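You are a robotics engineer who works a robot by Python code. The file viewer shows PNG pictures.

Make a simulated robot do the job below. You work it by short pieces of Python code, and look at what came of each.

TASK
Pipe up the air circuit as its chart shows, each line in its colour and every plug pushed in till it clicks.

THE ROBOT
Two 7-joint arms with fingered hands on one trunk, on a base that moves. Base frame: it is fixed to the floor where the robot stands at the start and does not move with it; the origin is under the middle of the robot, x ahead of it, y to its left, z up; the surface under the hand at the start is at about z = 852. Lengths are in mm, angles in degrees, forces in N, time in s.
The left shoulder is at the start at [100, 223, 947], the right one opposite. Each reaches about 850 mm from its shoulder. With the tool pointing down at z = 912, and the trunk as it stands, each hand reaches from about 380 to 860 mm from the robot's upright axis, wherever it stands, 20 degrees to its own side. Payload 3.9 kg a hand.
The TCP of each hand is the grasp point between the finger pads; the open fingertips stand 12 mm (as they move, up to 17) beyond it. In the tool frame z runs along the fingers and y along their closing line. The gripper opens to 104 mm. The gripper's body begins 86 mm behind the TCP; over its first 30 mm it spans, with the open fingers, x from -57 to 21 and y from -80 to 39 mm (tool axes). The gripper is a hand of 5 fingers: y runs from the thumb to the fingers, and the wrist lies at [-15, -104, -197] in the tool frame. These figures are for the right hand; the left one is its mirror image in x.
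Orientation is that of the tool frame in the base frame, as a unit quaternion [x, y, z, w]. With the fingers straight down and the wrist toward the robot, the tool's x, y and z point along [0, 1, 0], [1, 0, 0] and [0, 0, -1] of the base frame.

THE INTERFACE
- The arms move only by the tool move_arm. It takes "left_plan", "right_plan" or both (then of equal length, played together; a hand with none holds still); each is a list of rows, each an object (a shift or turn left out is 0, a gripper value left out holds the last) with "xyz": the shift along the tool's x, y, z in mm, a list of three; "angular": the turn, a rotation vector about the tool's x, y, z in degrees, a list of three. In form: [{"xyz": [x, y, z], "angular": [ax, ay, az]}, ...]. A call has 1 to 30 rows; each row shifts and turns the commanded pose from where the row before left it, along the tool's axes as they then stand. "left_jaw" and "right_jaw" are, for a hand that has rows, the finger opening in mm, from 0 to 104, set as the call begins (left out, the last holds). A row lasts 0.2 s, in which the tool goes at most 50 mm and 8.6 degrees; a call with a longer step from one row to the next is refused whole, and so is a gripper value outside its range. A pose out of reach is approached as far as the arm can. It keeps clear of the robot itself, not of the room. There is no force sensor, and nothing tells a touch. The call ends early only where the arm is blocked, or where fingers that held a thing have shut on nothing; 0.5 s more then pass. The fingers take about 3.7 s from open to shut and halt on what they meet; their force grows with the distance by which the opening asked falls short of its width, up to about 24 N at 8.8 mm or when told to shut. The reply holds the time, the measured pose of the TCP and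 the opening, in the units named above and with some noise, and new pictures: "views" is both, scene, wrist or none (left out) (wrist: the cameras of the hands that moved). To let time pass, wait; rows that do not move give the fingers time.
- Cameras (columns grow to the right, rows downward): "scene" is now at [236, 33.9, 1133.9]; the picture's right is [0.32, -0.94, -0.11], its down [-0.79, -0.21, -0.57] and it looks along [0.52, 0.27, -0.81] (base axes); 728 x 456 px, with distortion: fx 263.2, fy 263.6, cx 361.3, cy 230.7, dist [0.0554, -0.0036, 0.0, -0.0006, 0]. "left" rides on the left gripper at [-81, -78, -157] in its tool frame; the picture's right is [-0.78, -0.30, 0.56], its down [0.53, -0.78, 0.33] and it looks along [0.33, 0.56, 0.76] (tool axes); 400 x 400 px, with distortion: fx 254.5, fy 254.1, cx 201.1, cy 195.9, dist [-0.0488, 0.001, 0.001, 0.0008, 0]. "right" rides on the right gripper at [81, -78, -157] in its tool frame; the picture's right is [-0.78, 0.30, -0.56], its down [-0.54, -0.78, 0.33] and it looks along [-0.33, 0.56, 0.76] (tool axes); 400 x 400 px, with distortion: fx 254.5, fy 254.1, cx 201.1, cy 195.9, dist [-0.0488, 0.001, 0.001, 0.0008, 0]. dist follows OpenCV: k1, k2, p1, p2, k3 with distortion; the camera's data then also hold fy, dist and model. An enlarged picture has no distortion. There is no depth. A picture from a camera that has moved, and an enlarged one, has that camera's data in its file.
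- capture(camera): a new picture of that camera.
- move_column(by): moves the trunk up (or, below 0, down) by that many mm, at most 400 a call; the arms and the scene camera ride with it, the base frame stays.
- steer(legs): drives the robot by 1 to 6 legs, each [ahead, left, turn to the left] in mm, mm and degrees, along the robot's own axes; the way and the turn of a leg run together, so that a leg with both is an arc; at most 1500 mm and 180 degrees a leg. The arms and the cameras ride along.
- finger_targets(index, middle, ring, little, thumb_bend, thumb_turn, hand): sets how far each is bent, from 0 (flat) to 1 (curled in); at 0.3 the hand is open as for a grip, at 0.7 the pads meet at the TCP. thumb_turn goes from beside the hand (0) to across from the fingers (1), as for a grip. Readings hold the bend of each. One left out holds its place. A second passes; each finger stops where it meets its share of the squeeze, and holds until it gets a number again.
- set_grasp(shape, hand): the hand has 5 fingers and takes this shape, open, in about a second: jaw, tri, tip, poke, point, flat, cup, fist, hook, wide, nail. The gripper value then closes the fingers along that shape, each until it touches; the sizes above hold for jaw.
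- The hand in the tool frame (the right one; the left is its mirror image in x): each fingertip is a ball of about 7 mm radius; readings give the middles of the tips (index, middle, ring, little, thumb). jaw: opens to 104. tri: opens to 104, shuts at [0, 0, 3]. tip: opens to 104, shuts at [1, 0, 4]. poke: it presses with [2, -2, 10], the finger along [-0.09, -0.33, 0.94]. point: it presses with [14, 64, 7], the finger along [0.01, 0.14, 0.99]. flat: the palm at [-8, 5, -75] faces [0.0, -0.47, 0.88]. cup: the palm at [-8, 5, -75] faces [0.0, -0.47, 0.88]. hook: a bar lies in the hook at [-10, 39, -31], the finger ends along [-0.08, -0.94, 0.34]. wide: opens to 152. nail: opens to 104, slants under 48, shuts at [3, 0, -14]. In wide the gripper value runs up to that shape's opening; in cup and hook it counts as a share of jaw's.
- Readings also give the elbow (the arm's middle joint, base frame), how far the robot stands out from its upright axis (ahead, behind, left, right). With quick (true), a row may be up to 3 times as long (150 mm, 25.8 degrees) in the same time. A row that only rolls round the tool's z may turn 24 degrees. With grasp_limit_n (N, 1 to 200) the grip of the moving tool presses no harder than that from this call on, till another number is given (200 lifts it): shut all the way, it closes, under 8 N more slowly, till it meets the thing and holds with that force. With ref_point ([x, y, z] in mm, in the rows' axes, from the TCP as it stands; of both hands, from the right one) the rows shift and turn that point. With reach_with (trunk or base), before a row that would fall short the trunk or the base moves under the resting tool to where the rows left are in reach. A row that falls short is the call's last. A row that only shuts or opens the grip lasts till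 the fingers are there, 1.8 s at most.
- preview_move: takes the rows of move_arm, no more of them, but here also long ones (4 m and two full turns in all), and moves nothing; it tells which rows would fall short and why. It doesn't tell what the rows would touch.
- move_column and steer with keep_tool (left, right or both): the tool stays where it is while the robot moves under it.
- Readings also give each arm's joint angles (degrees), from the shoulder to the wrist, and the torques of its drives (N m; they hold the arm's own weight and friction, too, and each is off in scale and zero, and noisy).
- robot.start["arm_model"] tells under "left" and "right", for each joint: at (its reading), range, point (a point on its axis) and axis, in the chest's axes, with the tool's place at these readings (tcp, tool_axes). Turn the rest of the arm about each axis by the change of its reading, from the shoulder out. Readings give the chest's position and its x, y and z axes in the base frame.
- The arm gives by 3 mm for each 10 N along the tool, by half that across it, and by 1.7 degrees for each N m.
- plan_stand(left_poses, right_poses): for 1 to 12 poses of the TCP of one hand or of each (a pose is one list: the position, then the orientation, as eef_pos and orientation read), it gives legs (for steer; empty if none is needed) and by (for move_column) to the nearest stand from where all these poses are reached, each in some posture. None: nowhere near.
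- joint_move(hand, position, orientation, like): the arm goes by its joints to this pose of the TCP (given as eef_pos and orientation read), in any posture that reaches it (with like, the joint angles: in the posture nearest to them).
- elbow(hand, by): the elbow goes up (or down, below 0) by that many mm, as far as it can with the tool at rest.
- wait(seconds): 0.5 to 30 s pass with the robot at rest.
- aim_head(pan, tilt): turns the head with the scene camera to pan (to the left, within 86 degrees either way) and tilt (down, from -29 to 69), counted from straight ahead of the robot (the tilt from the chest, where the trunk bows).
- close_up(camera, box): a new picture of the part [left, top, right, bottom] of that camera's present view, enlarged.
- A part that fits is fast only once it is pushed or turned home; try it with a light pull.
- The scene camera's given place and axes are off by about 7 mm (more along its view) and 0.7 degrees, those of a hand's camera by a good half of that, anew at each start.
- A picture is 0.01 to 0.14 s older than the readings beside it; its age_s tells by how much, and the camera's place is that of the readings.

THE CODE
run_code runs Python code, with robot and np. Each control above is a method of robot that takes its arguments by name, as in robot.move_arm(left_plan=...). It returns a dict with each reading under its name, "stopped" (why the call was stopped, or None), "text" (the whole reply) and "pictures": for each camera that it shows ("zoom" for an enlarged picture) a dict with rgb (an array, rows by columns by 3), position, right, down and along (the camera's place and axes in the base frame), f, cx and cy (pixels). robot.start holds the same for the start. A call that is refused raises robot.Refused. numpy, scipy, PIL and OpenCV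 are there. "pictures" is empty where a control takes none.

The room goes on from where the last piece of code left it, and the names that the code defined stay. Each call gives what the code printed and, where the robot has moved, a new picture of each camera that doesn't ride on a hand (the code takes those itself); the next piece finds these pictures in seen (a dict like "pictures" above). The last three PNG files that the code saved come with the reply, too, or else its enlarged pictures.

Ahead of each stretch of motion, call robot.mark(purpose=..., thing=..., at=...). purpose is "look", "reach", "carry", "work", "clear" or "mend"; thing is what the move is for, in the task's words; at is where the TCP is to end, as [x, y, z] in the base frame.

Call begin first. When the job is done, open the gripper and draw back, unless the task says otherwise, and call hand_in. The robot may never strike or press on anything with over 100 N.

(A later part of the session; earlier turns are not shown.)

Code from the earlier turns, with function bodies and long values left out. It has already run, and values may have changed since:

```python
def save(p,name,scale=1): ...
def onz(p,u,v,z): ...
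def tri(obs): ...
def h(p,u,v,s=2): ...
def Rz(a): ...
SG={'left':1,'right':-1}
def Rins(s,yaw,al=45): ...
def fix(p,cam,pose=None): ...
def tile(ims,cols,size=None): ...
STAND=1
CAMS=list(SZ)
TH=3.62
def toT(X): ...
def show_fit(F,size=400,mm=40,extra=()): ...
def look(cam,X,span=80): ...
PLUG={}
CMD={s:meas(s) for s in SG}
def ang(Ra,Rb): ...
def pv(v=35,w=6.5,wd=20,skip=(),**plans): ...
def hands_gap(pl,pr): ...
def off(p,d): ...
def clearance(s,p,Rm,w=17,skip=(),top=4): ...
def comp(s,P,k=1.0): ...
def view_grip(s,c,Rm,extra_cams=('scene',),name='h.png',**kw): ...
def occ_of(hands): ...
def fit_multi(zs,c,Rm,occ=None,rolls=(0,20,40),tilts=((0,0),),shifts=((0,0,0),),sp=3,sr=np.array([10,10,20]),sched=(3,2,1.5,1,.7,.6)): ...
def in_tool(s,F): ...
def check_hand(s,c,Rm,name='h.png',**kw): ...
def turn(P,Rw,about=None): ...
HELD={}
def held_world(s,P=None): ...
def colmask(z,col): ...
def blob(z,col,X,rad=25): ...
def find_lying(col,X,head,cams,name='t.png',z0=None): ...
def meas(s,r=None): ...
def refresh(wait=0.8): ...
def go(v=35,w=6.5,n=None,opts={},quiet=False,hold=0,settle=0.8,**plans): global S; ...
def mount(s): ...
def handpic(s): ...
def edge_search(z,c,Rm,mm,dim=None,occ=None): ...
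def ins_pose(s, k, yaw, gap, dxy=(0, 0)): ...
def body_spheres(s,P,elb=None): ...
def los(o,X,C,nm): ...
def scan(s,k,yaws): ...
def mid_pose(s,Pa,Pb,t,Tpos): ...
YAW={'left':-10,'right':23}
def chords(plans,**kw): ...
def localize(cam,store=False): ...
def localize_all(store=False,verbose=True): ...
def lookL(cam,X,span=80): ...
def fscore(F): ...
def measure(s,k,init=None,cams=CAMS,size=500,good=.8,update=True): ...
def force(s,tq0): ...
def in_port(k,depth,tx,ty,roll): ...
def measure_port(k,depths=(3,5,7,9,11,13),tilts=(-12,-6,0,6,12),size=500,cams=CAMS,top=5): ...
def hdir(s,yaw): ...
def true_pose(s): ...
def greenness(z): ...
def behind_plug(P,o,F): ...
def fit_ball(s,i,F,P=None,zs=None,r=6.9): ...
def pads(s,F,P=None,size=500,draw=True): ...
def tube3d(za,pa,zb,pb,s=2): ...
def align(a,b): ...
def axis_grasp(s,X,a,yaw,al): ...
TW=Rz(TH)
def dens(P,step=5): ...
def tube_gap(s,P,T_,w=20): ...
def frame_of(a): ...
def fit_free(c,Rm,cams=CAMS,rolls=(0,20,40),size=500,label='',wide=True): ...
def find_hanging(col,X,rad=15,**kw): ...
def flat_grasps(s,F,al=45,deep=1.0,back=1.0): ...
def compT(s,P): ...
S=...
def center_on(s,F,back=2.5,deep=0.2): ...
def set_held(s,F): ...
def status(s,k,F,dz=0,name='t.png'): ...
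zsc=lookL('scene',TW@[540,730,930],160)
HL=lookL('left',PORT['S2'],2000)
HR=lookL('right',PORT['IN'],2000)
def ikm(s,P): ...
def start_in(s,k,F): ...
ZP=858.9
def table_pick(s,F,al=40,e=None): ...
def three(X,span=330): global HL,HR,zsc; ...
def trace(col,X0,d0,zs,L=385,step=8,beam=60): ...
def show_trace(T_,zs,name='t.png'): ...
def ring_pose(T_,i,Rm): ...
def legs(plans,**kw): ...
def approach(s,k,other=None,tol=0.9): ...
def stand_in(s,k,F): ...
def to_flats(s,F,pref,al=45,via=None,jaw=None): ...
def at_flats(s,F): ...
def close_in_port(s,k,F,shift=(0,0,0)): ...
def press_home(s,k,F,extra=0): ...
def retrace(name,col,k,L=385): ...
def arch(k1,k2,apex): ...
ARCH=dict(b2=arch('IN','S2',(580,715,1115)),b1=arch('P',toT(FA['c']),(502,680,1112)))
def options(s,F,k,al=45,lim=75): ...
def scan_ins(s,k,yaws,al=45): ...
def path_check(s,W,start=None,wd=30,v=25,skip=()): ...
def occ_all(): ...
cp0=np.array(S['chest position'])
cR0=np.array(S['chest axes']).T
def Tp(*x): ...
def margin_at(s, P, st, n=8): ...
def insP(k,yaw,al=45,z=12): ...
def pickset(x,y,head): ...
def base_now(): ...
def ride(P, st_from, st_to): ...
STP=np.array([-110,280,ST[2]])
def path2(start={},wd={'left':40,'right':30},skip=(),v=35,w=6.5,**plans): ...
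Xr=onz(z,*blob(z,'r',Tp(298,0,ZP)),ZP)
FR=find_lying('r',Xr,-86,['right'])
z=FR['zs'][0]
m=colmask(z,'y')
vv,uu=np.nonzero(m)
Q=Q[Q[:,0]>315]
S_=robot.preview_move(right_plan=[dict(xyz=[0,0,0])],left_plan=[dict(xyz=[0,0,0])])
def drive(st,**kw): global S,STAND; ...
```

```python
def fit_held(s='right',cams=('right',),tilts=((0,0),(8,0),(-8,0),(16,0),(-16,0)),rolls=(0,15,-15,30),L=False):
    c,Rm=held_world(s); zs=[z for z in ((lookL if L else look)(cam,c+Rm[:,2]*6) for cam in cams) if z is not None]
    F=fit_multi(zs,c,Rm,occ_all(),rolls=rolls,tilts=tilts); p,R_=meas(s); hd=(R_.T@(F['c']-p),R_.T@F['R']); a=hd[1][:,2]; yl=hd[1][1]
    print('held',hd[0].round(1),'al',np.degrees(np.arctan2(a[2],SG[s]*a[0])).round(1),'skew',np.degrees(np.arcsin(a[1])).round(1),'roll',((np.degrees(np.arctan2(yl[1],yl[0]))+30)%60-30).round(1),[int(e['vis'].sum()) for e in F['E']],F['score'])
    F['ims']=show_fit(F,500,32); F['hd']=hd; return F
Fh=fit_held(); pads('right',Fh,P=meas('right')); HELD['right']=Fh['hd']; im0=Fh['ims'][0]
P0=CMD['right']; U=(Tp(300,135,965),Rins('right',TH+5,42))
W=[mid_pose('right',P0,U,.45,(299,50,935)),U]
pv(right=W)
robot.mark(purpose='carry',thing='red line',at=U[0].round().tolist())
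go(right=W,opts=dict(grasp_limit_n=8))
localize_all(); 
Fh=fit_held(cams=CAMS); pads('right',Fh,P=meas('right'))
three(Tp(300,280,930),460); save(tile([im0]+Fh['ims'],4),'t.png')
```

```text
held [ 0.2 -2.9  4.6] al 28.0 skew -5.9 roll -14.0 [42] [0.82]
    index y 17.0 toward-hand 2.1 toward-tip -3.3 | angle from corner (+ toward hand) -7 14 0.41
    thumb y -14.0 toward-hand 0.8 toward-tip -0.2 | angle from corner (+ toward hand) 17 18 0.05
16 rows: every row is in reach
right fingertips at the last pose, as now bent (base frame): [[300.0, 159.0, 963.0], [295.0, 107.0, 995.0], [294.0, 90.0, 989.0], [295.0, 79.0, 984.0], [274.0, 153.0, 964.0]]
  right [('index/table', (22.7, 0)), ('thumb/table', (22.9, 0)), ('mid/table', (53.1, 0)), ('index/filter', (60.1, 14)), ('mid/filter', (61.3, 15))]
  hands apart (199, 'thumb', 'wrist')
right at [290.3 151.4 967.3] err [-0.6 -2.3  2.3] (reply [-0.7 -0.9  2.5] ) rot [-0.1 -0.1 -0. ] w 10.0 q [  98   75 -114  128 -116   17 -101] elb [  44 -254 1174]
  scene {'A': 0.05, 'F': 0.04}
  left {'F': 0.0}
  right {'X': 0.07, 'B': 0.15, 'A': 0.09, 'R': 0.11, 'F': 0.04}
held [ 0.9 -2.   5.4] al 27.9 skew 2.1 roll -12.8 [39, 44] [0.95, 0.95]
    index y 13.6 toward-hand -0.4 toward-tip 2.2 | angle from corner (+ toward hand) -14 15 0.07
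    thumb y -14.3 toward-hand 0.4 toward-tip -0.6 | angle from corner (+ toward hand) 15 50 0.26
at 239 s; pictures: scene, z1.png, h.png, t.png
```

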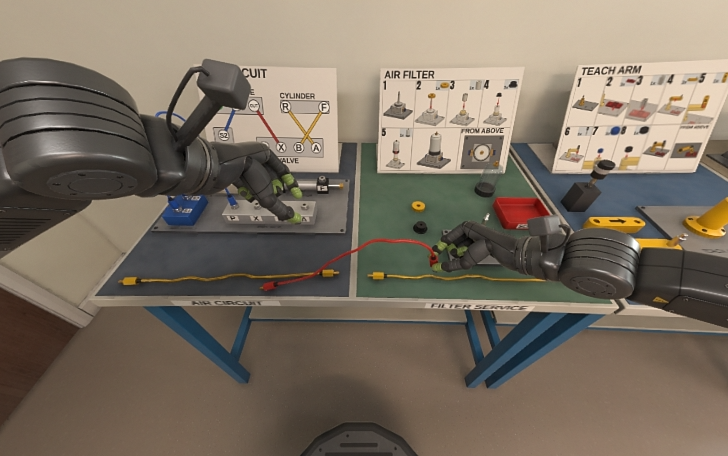

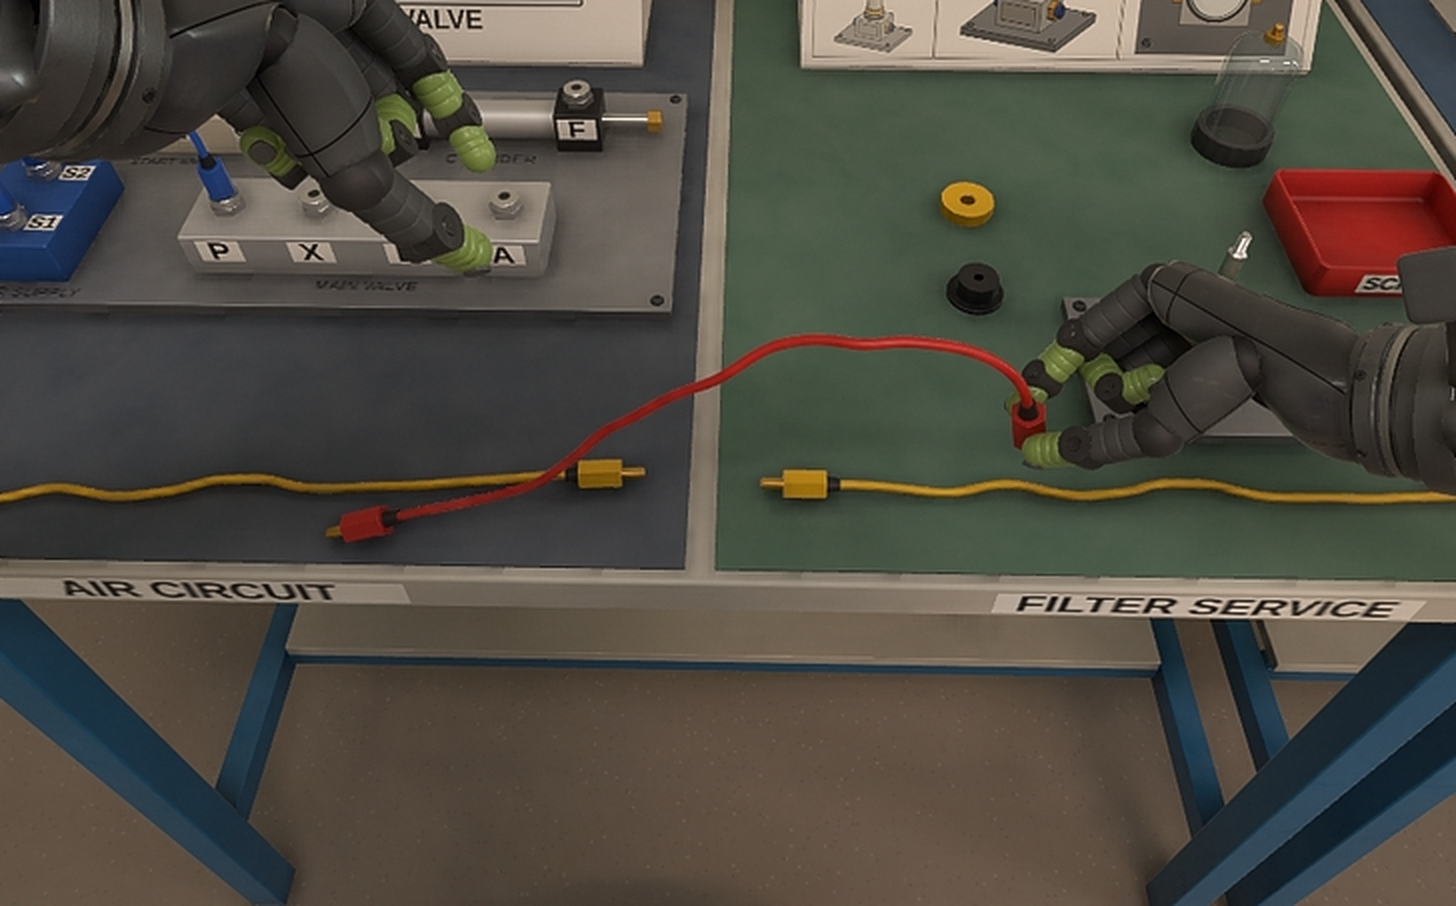

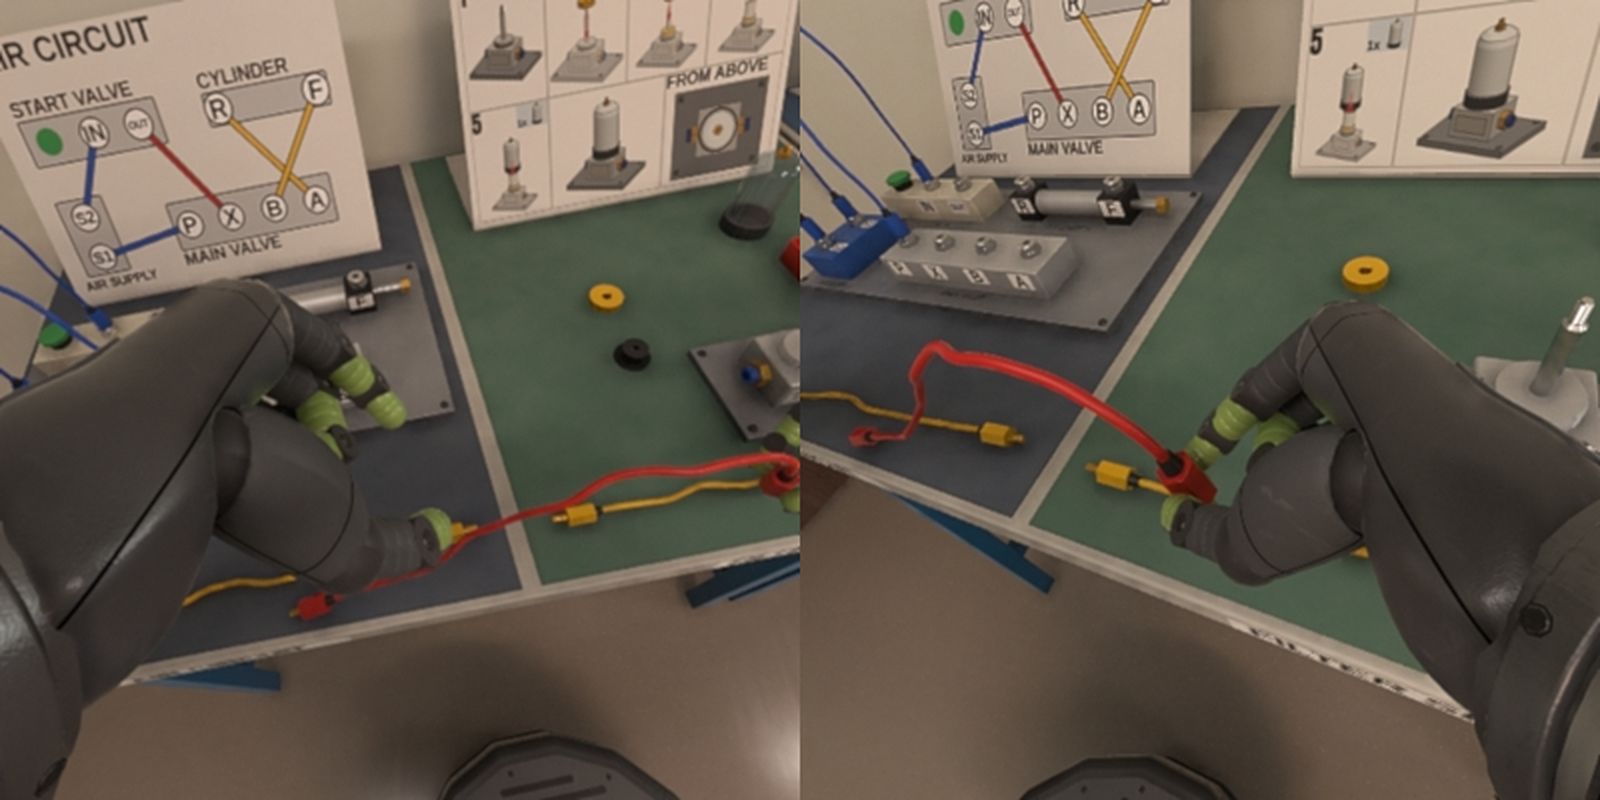

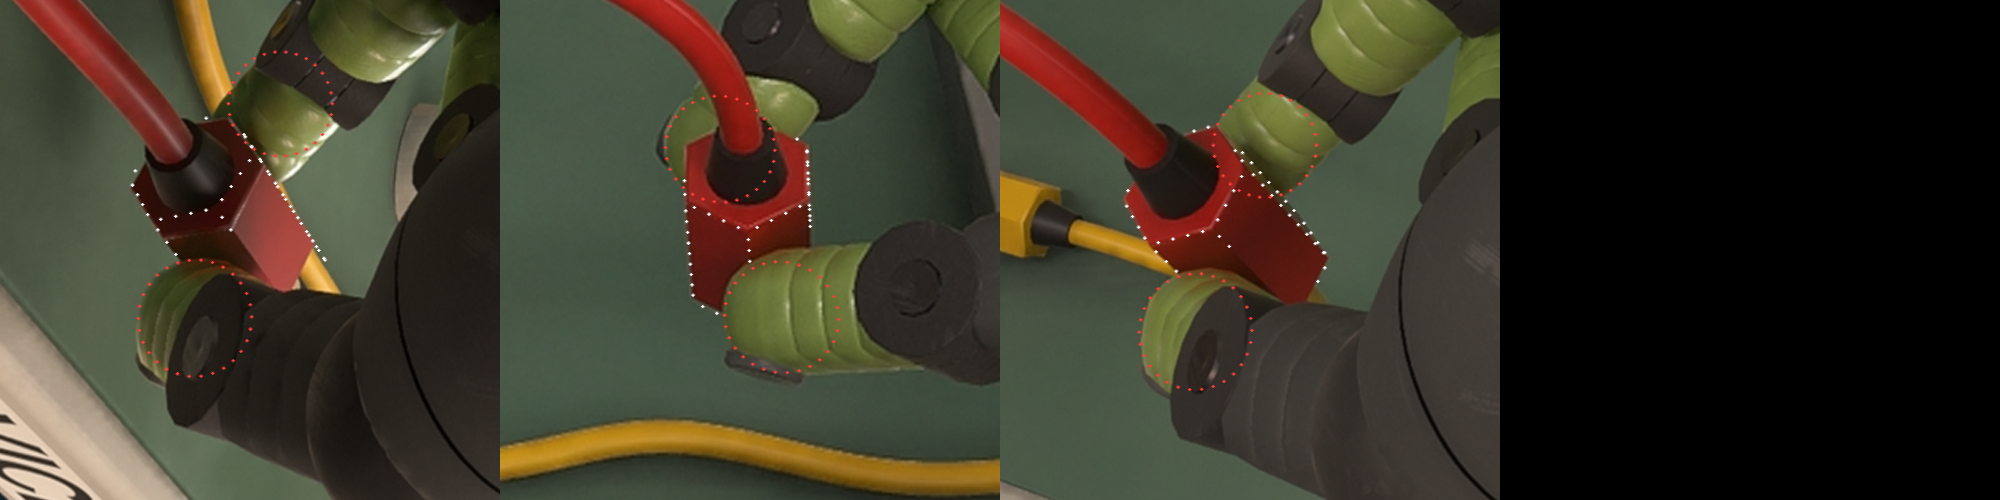

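```python
FR=Fh; set_held('right',FR)
TUBE,c_=trace('r',FR['c']-20*FR['a'],-FR['a'],[zsc,HL,HR],beam=300); print(c_); print(toT(TUBE[::4].T).T.round() if False else (TUBE[::4]@TW).round())
show_trace(TUBE,[zsc,HL,HR])
PG,G=ring_pose(TUBE,25,Rins('left',TH+5,55)),None
print(PG[0]@TW)
```

```text
1.9799660840013555
[[ 296.  142.  984.]
 [ 293.  157. 1011.]
 [ 295.  185. 1024.]
 [ 296.  217. 1024.]
 [ 303.  247. 1017.]
 [ 302.  274. 1001.]
 [ 304.  298.  980.]
 [ 308.  321.  959.]
 [ 310.  344.  936.]
 [ 303.  367.  915.]
 [ 299.  394.  899.]
 [ 301.  422.  884.]
 [ 299.  454.  879.]]
[305.87 298.24 966.84]
at 239 s; pictures: t.png
```

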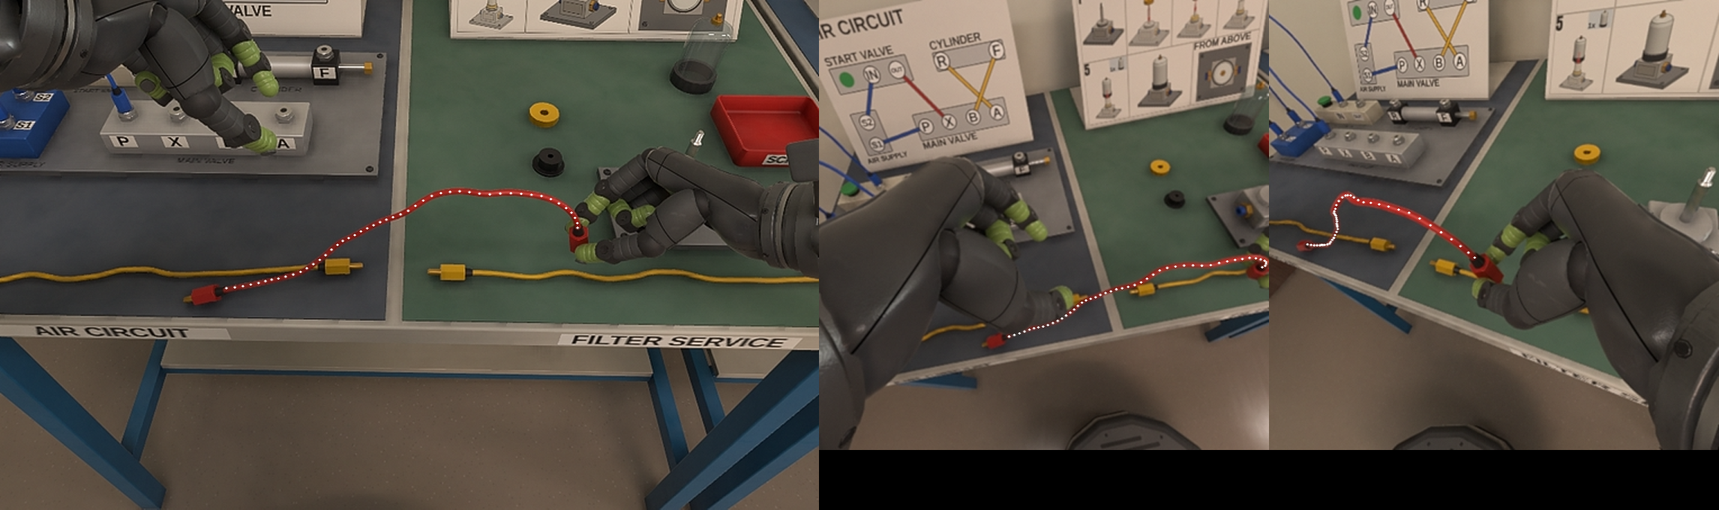

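```python
G=ring_pose(TUBE,27,Rins('left',TH,55)); G=(G[0]-[0,-1.5,1.5],G[1]); PG=(G[0]-50*G[1][:,2],G[1])
pv(left=[PG,G],wd=40)
robot.mark(purpose='reach',thing='red line, middle',at=G[0].round().tolist())
go(left=[PG,G],settle=0.1); i0=handpic('left')
go(left=[G],n=1,opts=dict(left_jaw=0,grasp_limit_n=8),settle=0.1); i1=handpic('left')
save(np.hstack([i0,i1]),'t.png',1.5); save(look('scene',G[0],150),'z1.png',1.5)
```

```text
7 rows: every row is in reach
left fingertips at the last pose, as now bent (base frame): [[314.0, 329.0, 953.0], [281.0, 363.0, 990.0], [277.0, 381.0, 987.0], [275.0, 394.0, 986.0], [259.0, 326.0, 953.0]]
  left [('index/table', (93.0, 6)), ('thumb/table', (93.1, 6)), ('little/table', (106.5, 6)), ('ring/table', (107.5, 6))]
  hands apart (157, 'index', 'index')
left at [289.4 328.6 956.4] err [ 2.6 -1.4  2. ] (reply [ 1.1 -1.5  1.6] ) rot [ 0.2  0.2 -0. ] w 39.6 q [ 56  43 -62 129  40 -68  89] elb [  70  718 1032]
left at [289.5 328.5 956.4] err [ 2.7 -1.5  2.1] (reply [ 1.1 -1.6  1.6] ) rot [ 0.2  0.2 -0. ] w 0.0 q [ 56  43 -62 129  40 -68  89] elb [  70  718 1032]
at 244 s; pictures: scene, t.png, z1.png
```

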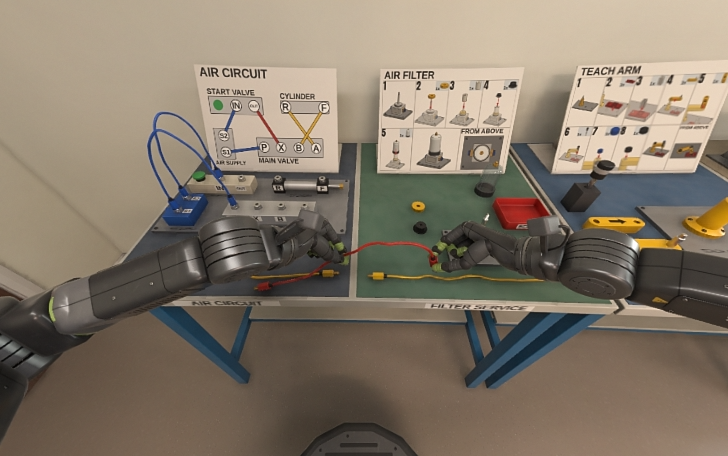

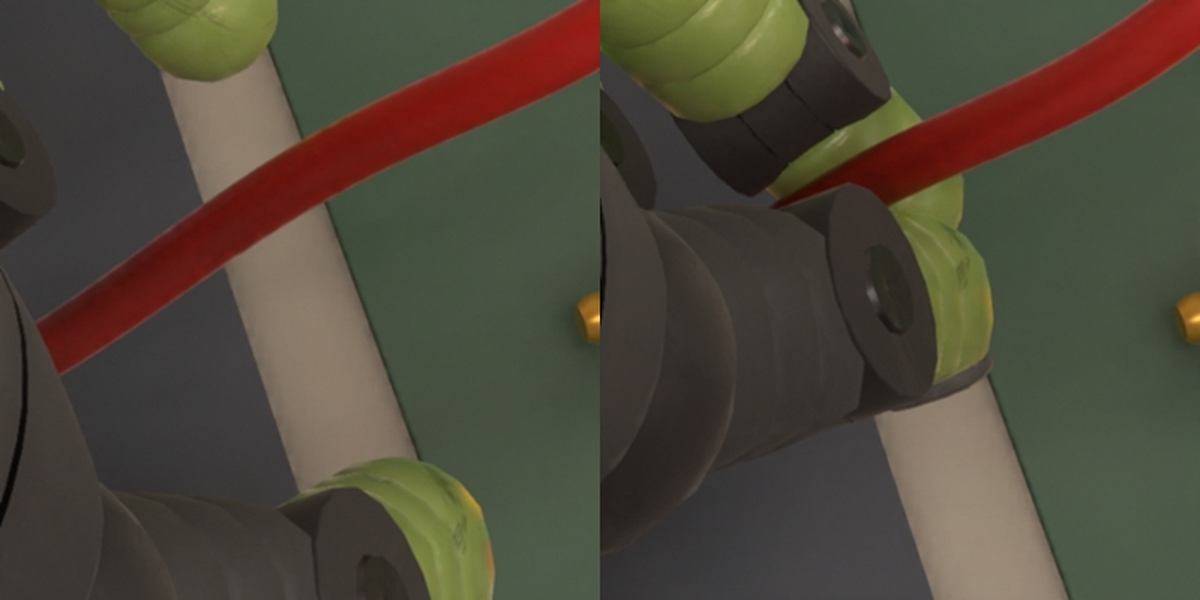

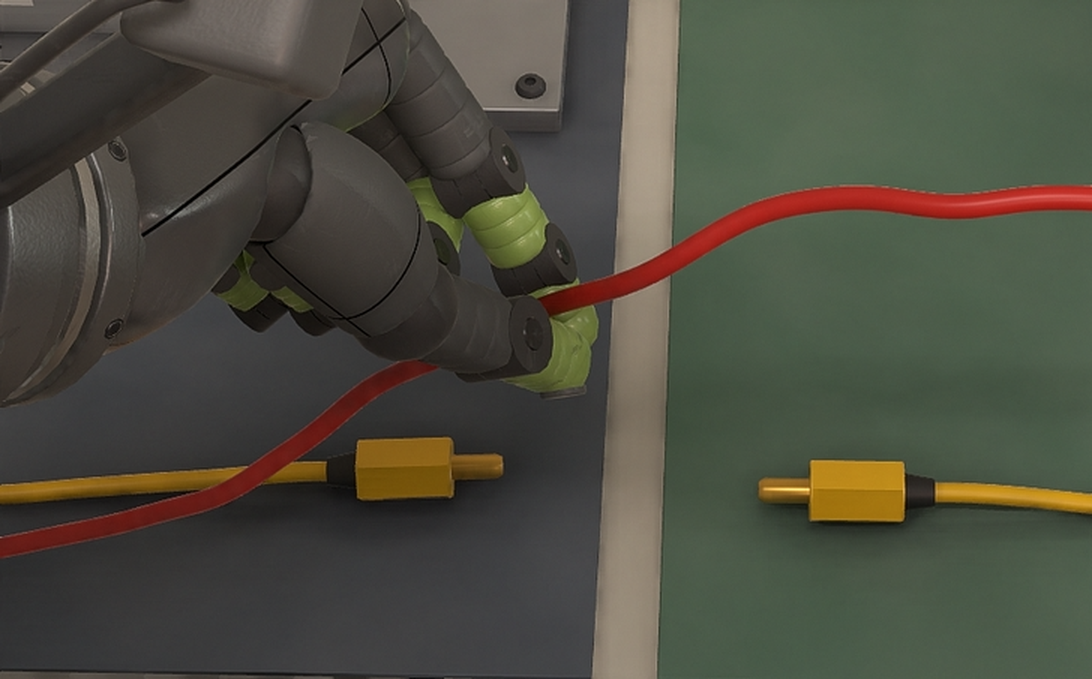

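```python
def corner_of(Rp): 
    Al=align(np.array([0,0,-1.]),Rp[:,2]); x=Al.T@Rp[:,0]; return (np.degrees(np.arctan2(x[1],x[0]))-TH)%60
STI=np.array([12,525,8.]); LA=(Tp(578,594,1125),Rins('left',TH-35,70))
for yw in (0,10,20,30,35):
    I=ins_pose('right','X',yw,-4); print(yw,'corner',corner_of(held_world('right',I)[1]).round(1),clearance('right',*I,17,skip=['X'],top=3),hands_gap(LA,I),margin_at('right',I,(*STI,0)),tube_gap('right',I,ARCH['b1']))
for yw in (-14,-6,0,10,20):
    I=insP('X',yw); print('flats',yw,clearance('right',*I,28,skip=['X'],top=2),hands_gap(LA,I),margin_at('right',I,(*STI,0)),tube_gap('right',I,ARCH['b1']))
AR=arch('X','OUT',(578,594,1115))
for yw in (0,10,20,30,40):
    I=insP('OUT',yw); print('OUT',yw,clearance('right',*I,28,skip=['OUT'],top=2),hands_gap(LA,I),hands_gap(LA,off(I,(0,0,25))),margin_at('right',I,(*STI,0)),tube_gap('right',I,AR[:len(AR)//2]))
print([tube_gap('left',LA,T_) for T_ in ARCH.values()],margin_at('left',LA,(*STI,0)),clearance('left',*LA))
```

```text
0 corner 47.2 [('little/B', -3.2), ('little/main', 6.3), ('ring/B', 7.1)] (164, 'index', 'index') 24 (53, 'thumb')
10 corner 57.2 [('little/B', -1.3), ('little/main', 7.7), ('ring/B', 9.0)] (159, 'index', 'index') 41 (51, 'index')
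20 corner 7.2 [('little/B', 7.3), ('little/main', 9.1), ('ring/B', 14.3)] (153, 'index', 'index') 26 (48, 'index')
30 corner 17.2 [('little/main', 10.6), ('little/B', 16.6), ('ring/main', 17.3)] (148, 'index', 'index') 27 (44, 'index')
35 corner 22.2 [('little/main', 12.6), ('ring/main', 17.9), ('little/B', 21.3)] (145, 'index', 'index') 7 (43, 'index')
flats -14 [('little/B', 8.7), ('ring/B', 13.0)] (138, 'thumb', 'cam') 3 (52, 'thumb')
flats -6 [('little/B', 8.5), ('ring/B', 13.2)] (140, 'thumb', 'cam') 10 (55, 'thumb')
flats 0 [('little/B', 8.5), ('ring/B', 13.5)] (141, 'thumb', 'cam') 17 (56, 'thumb')
flats 10 [('little/B', 8.8), ('ring/B', 14.2)] (141, 'thumb', 'cam') 35 (54, 'index')
flats 20 [('little/B', 13.2), ('ring/B', 17.5)] (139, 'index', 'index') 43 (51, 'index')
OUT 0 [('index/start', 17.9), ('thumb/start', 18.0)] (6, 'thumb', 'cam') (0, 'thumb', 'cam') 33 (-17, 'cam')
OUT 10 [('index/start', 17.9), ('thumb/start', 18.0)] (10, 'index', 'cam') (5, 'index', 'cam') 47 (-2, 'cam')
OUT 20 [('index/start', 17.9), ('thumb/start', 18.0)] (12, 'index', 'cam') (6, 'index', 'cam') 22 (14, 'cam')
OUT 30 [('index/start', 17.9), ('thumb/start', 18.0)] (19, 'index', 'cam') (9, 'index', 'cam') 16 (31, 'cam')
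OUT 40 [('index/start', 17.9), ('thumb/start', 18.0)] (26, 'index', 'cam') (17, 'index', 'cam') 15 (46, 'cam')
[(77, 'little'), (69, 'thumb')] 43 [('thumb/P', 170.6), ('index/P', 178.7), ('thumb/IN', 197.3), ('index/IN', 198.9)]
at 244 s; pictures: none, as the robot has not moved
```

```python
LA=(Tp(576,602,1135),Rins('left',TH-35,70))
for st in ((15,540,5),(15,560,5),(25,560,3),(25,540,3),(20,580,5)):
    print(st,[margin_at('right',P,(*st,0),n=24) for P in (ins_pose('right','X',31,0),insP('X',-9),insP('OUT',22),insP('OUT',32),off(insP('OUT',30),(0,15,30)))],margin_at('left',LA,(*st,0),n=24))
STI=np.array([18,550,5.]); ST=base_now(); YAW['right']=31.
RP=ride(off(ins_pose('right','X',31,9),(-55,-45,30)),STI,ST); LP=ride(off(LA,(-55,-45,40)),STI,ST)
print(toT(RP[0]),toT(LP[0]))
R0_,L0=CMD['right'],CMD['left']
WR=[mid_pose('right',R0_,RP,.5,(315,185,975)),RP]
WL=[mid_pose('left',L0,LP,.2,(318,300,1050)),mid_pose('left',L0,LP,.55,(345,285,1135)),LP]
path2(right=WR,left=WL,wd=dict(left=0,right=15)); legs(dict(right=WR,left=WL))
```

```text
(15, 540, 5) [27, 9, 15, 16, 14] 48
(15, 560, 5) [26, 11, 15, 17, 15] 45
(25, 560, 3) [27, 11, 15, 18, 15] 50
(25, 540, 3) [27, 9, 15, 16, 14] 48
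(20, 580, 5) [26, 13, 16, 18, 16] 44
[336.26 206.26 972.58] [ 392.07  249.61 1175.  ]
every row is in reach
left fingertips at the last pose, as now bent (base frame): [[378.0, 268.0, 1174.0], [390.0, 298.0, 1229.0], [399.0, 314.0, 1230.0], [405.0, 325.0, 1230.0], [371.0, 276.0, 1174.0]]
right fingertips at the last pose, as now bent (base frame): [[329.0, 236.0, 971.0], [347.0, 181.0, 991.0], [352.0, 167.0, 980.0], [355.0, 158.0, 973.0], [307.0, 220.0, 973.0]]
0 ('r', [301, 141, 967], ('mid/filter', 59.5), []) ('l', [308, 310, 968], '', []) 148
1 ('r', [304, 153, 969], ('mid/filter', 57.3), []) ('l', [310, 307, 995], '', []) 135
2 ('r', [307, 165, 972], ('ring/filter', 54.1), []) ('l', [315, 303, 1029], '', []) 126
3 ('r', [311, 176, 974], ('ring/filter', 49.8), []) ('l', [321, 298, 1063], '', []) 126
4 ('r', [315, 185, 975], ('ring/filter', 44.0), []) ('l', [329, 294, 1096], '', []) 136
5 ('r', [319, 192, 975], ('little/filter', 36.7), []) ('l', [341, 287, 1128], '', []) 148
6 ('r', [324, 198, 975], ('little/filter', 27.8), []) ('l', [355, 279, 1149], '', []) 154
7 ('r', [329, 203, 974], ('little/filter', 19.1), []) ('l', [370, 267, 1164], '', []) 157
8 ('r', [334, 205, 973], ('little/filter', 13.1), []) ('l', [385, 256, 1173], '', []) 157
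9 ('r', [336, 206, 973], ('little/filter', 10.6), []) ('l', [392, 250, 1175], '', []) 157
boot to ring [167, 153, 143, 143, 154, 171, 183, 194, 201, 203]
at 247 s; pictures: scene
```

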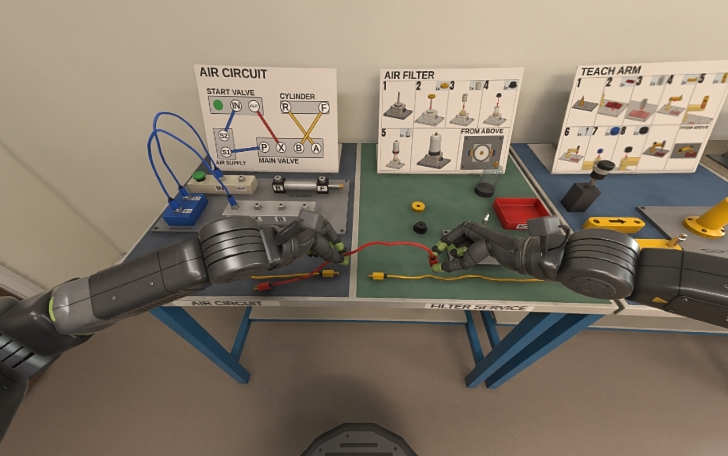

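```python
LA=(Tp(577,596,1135),Rins('left',TH-40,70))
RP=ride(off(ins_pose('right','X',31,9),(-55,-30,42)),STI,ST); LP=ride(off(LA,(-55,-30,35)),STI,ST)
WR=[mid_pose('right',R0_,RP,.5,(315,192,982)),RP]
WL=[mid_pose('left',L0,LP,.2,(318,305,1050)),mid_pose('left',L0,LP,.55,(345,295,1132)),LP]
legs(dict(right=WR,left=WL),v=28)
robot.mark(purpose='carry',thing='red line to X and OUT',at=ins_pose('right','X',31,9)[0].round().tolist())
ok=go(right=WR,left=WL,v=28,settle=0.2)
localize_all(); Fh=fit_held(cams=CAMS); pads('right',Fh,P=meas('right'))
three(Tp(400,280,1050),460); save(tile(Fh['ims'],3),'t.png')
```

```text
boot to ring [170, 160, 150, 144, 143, 147, 157, 168, 174, 181, 185, 187]
right at [324.3 239.8 985.5] err [ 1.7 -2.3  0.9] (reply [ 0.3 -1.3 -0.9] ) rot [ 0.4 -0.  -0.2] w 10.0 q [  73   55  -83  102  -47   32 -169] elb [ 128 -190 1108]
left at [ 377.1  281.6 1170.6] err [ 0.6 -1.2  0.6] (reply [ 0.  -1.7  1.7] ) rot [-0.1 -0.2 -0.1] w 0.0 q [ 92  18 -55  80  90 -83  22] elb [ 185  605 1182]
  scene {'OUT': 0.01, 'X': 0.04, 'B': 0.03, 'A': 0.05, 'R': 0.07, 'F': 0.01}
  left {'A': 0.07, 'R': 0.05, 'F': 0.09}
  right {'X': 0.08, 'B': 0.09, 'R': 0.06, 'F': 0.06}
held [ 1.1 -2.9  3.9] al 31.1 skew 0.7 roll -13.9 [51, 54, 40] [0.88, 0.83, 0.93]
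    index y 12.8 toward-hand -0.7 toward-tip 1.6 | angle from corner (+ toward hand) -17 36 0.13
    thumb y -14.3 toward-hand 0.1 toward-tip 0.3 | angle from corner (+ toward hand) 15 69 0.25
at 254 s; pictures: scene, z1.png, h.png, t.png
```

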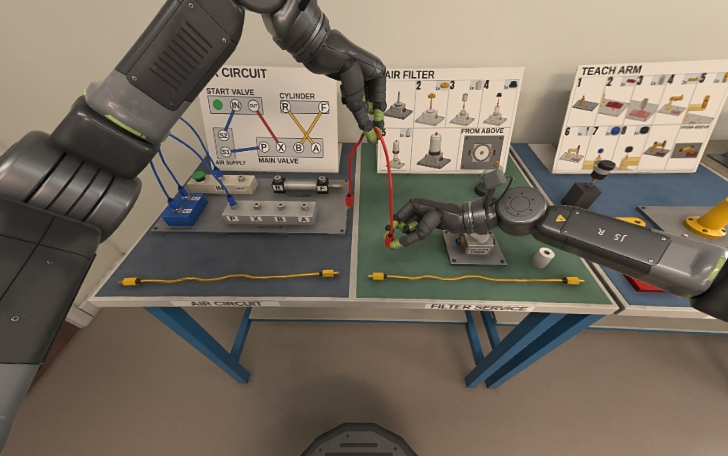

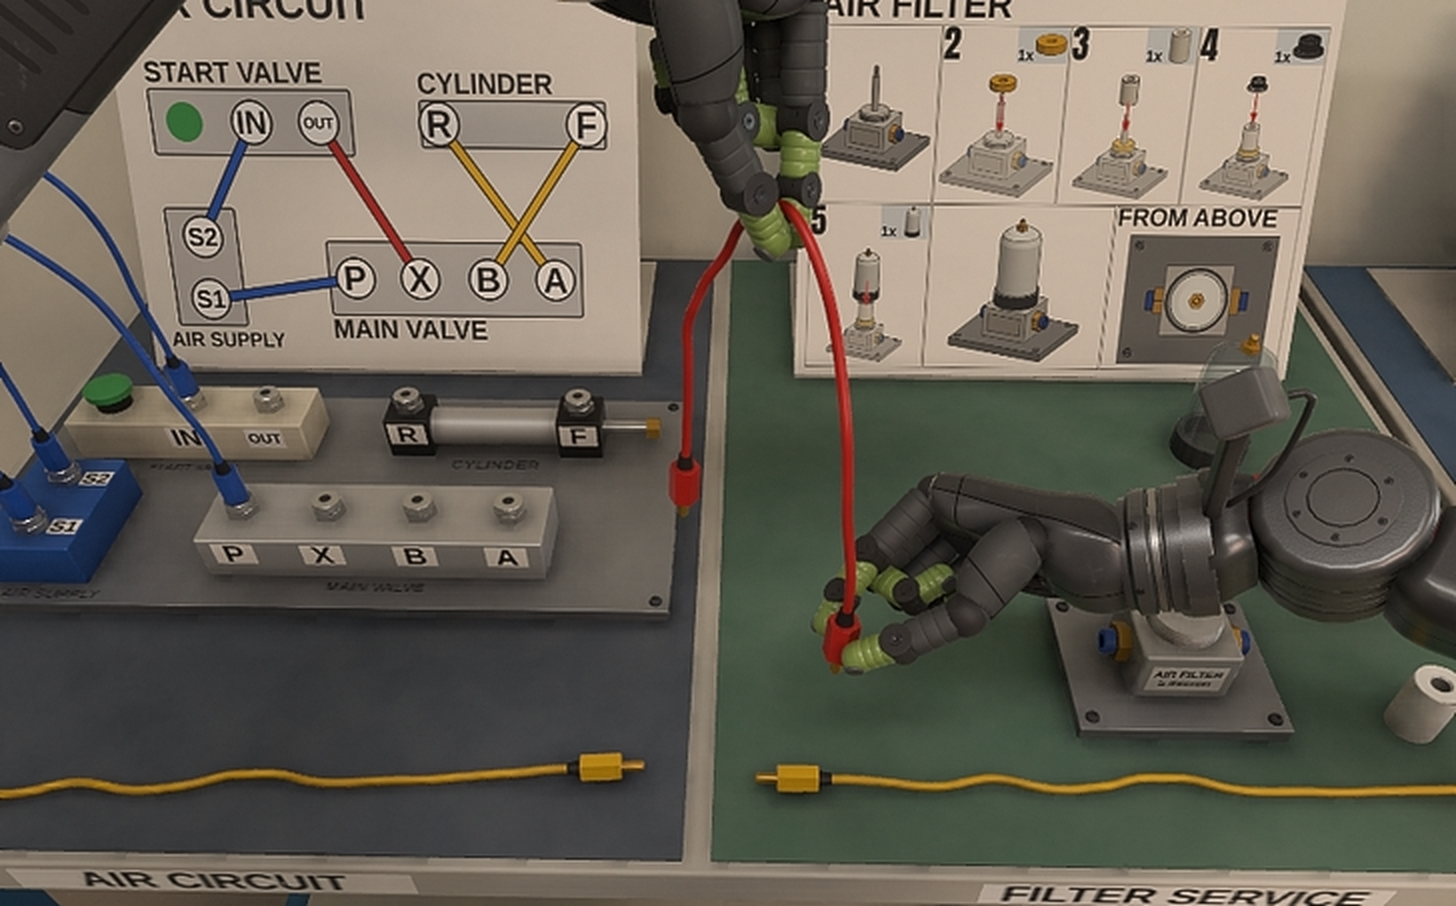

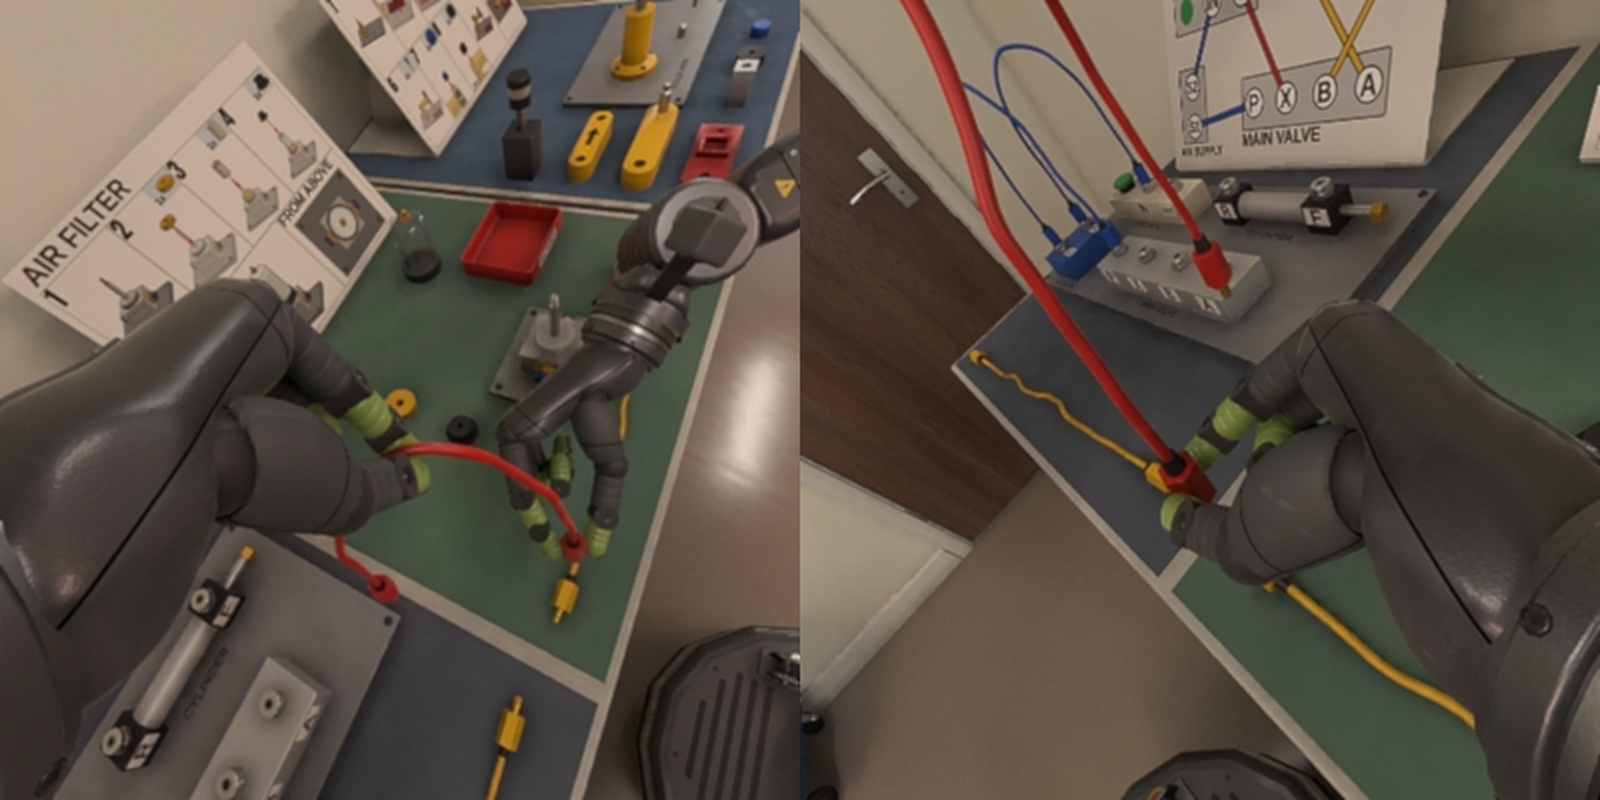

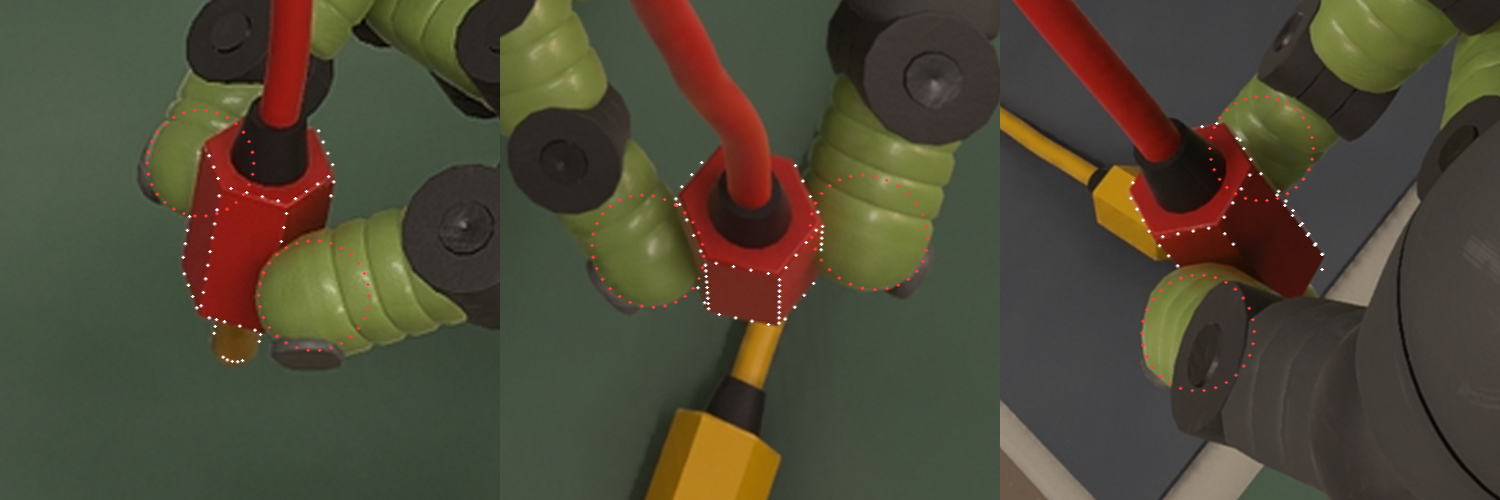

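```python
set_held('right',Fh)
sc=fix(robot.capture(camera='scene')['pictures']['scene'],'scene')
for nm,uv,hd_ in (('y2R',(574,281),-86),('y2L',(378,276),93),('y1R',(329,273),-83),('y1L',(129,282),97)):
    PLUG[nm]=find_lying('y',onz(sc,*uv,ZP),hd_,['scene'],name=None)
X_,e_=tri([h(zsc,685,482),h(HL,383,590),h(HR,1212-800,266)]); print(toT(X_),e_)
FA=find_hanging('r',X_); print('corner',corner_of(FA['R']),'held corner',corner_of(Fh['R']),toT(FA['c']-Fh['c']))
drive(STI)
localize_all(); FR=measure('right','X'); three(Tp(520,560,1020),420); save(tile(FR['ims'],3),'t.png')
```

```text
plug [ 344.08 -168.78  858.85] T [ 332.74 -190.17  858.85] head -87.0 [0.89] [-0.02  0.03]
plug [316.81 257.38 858.93] T [332.43 236.87 858.93] head 93.5 [0.94] [-0.03 -0.02]
plug [315.41 374.11 858.92] T [338.4  353.44 858.92] head -82.9 [1.0] [ 0.03 -0.01]
plug [263.7  798.26 858.87] T [313.58 780.02 858.87] head 97.3 [0.9] [0.02 0.02]
[441.83 304.49 993.48] [0.73, 0.72, 0.57]
 T [442.  304.3 993. ] axis [ 0.01  0.07 -1.  ] n [80, 68, 81] [0.9, 0.87, 0.8] off 0.31
corner 25.41747174698584 held corner 12.845252226892274 [107.58  83.26   8.24]
base [ 22.06 553.01   4.68] None
left [ 522.6  567.1 1171.6]
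right [470.1 524.2 985.4]
  scene {'OUT': 0.01, 'X': 0.03, 'A': 0.01}
  left {'OUT': 0.01, 'X': 0.04, 'F': 0.03}
  right {'OUT': 0.08, 'R': 0.09}
right X tip-port [-52.72 -31.22  51.23] tilt [-2.3  2.1] | held [ 0.9 -2.   1.2] al 31.3 skew 1.7 roll -14.8 | n [52, 57, 44] [0.96, 0.91, 0.97] off 0.19
at 276 s; pictures: scene, z1.png, h.png, t.png
```

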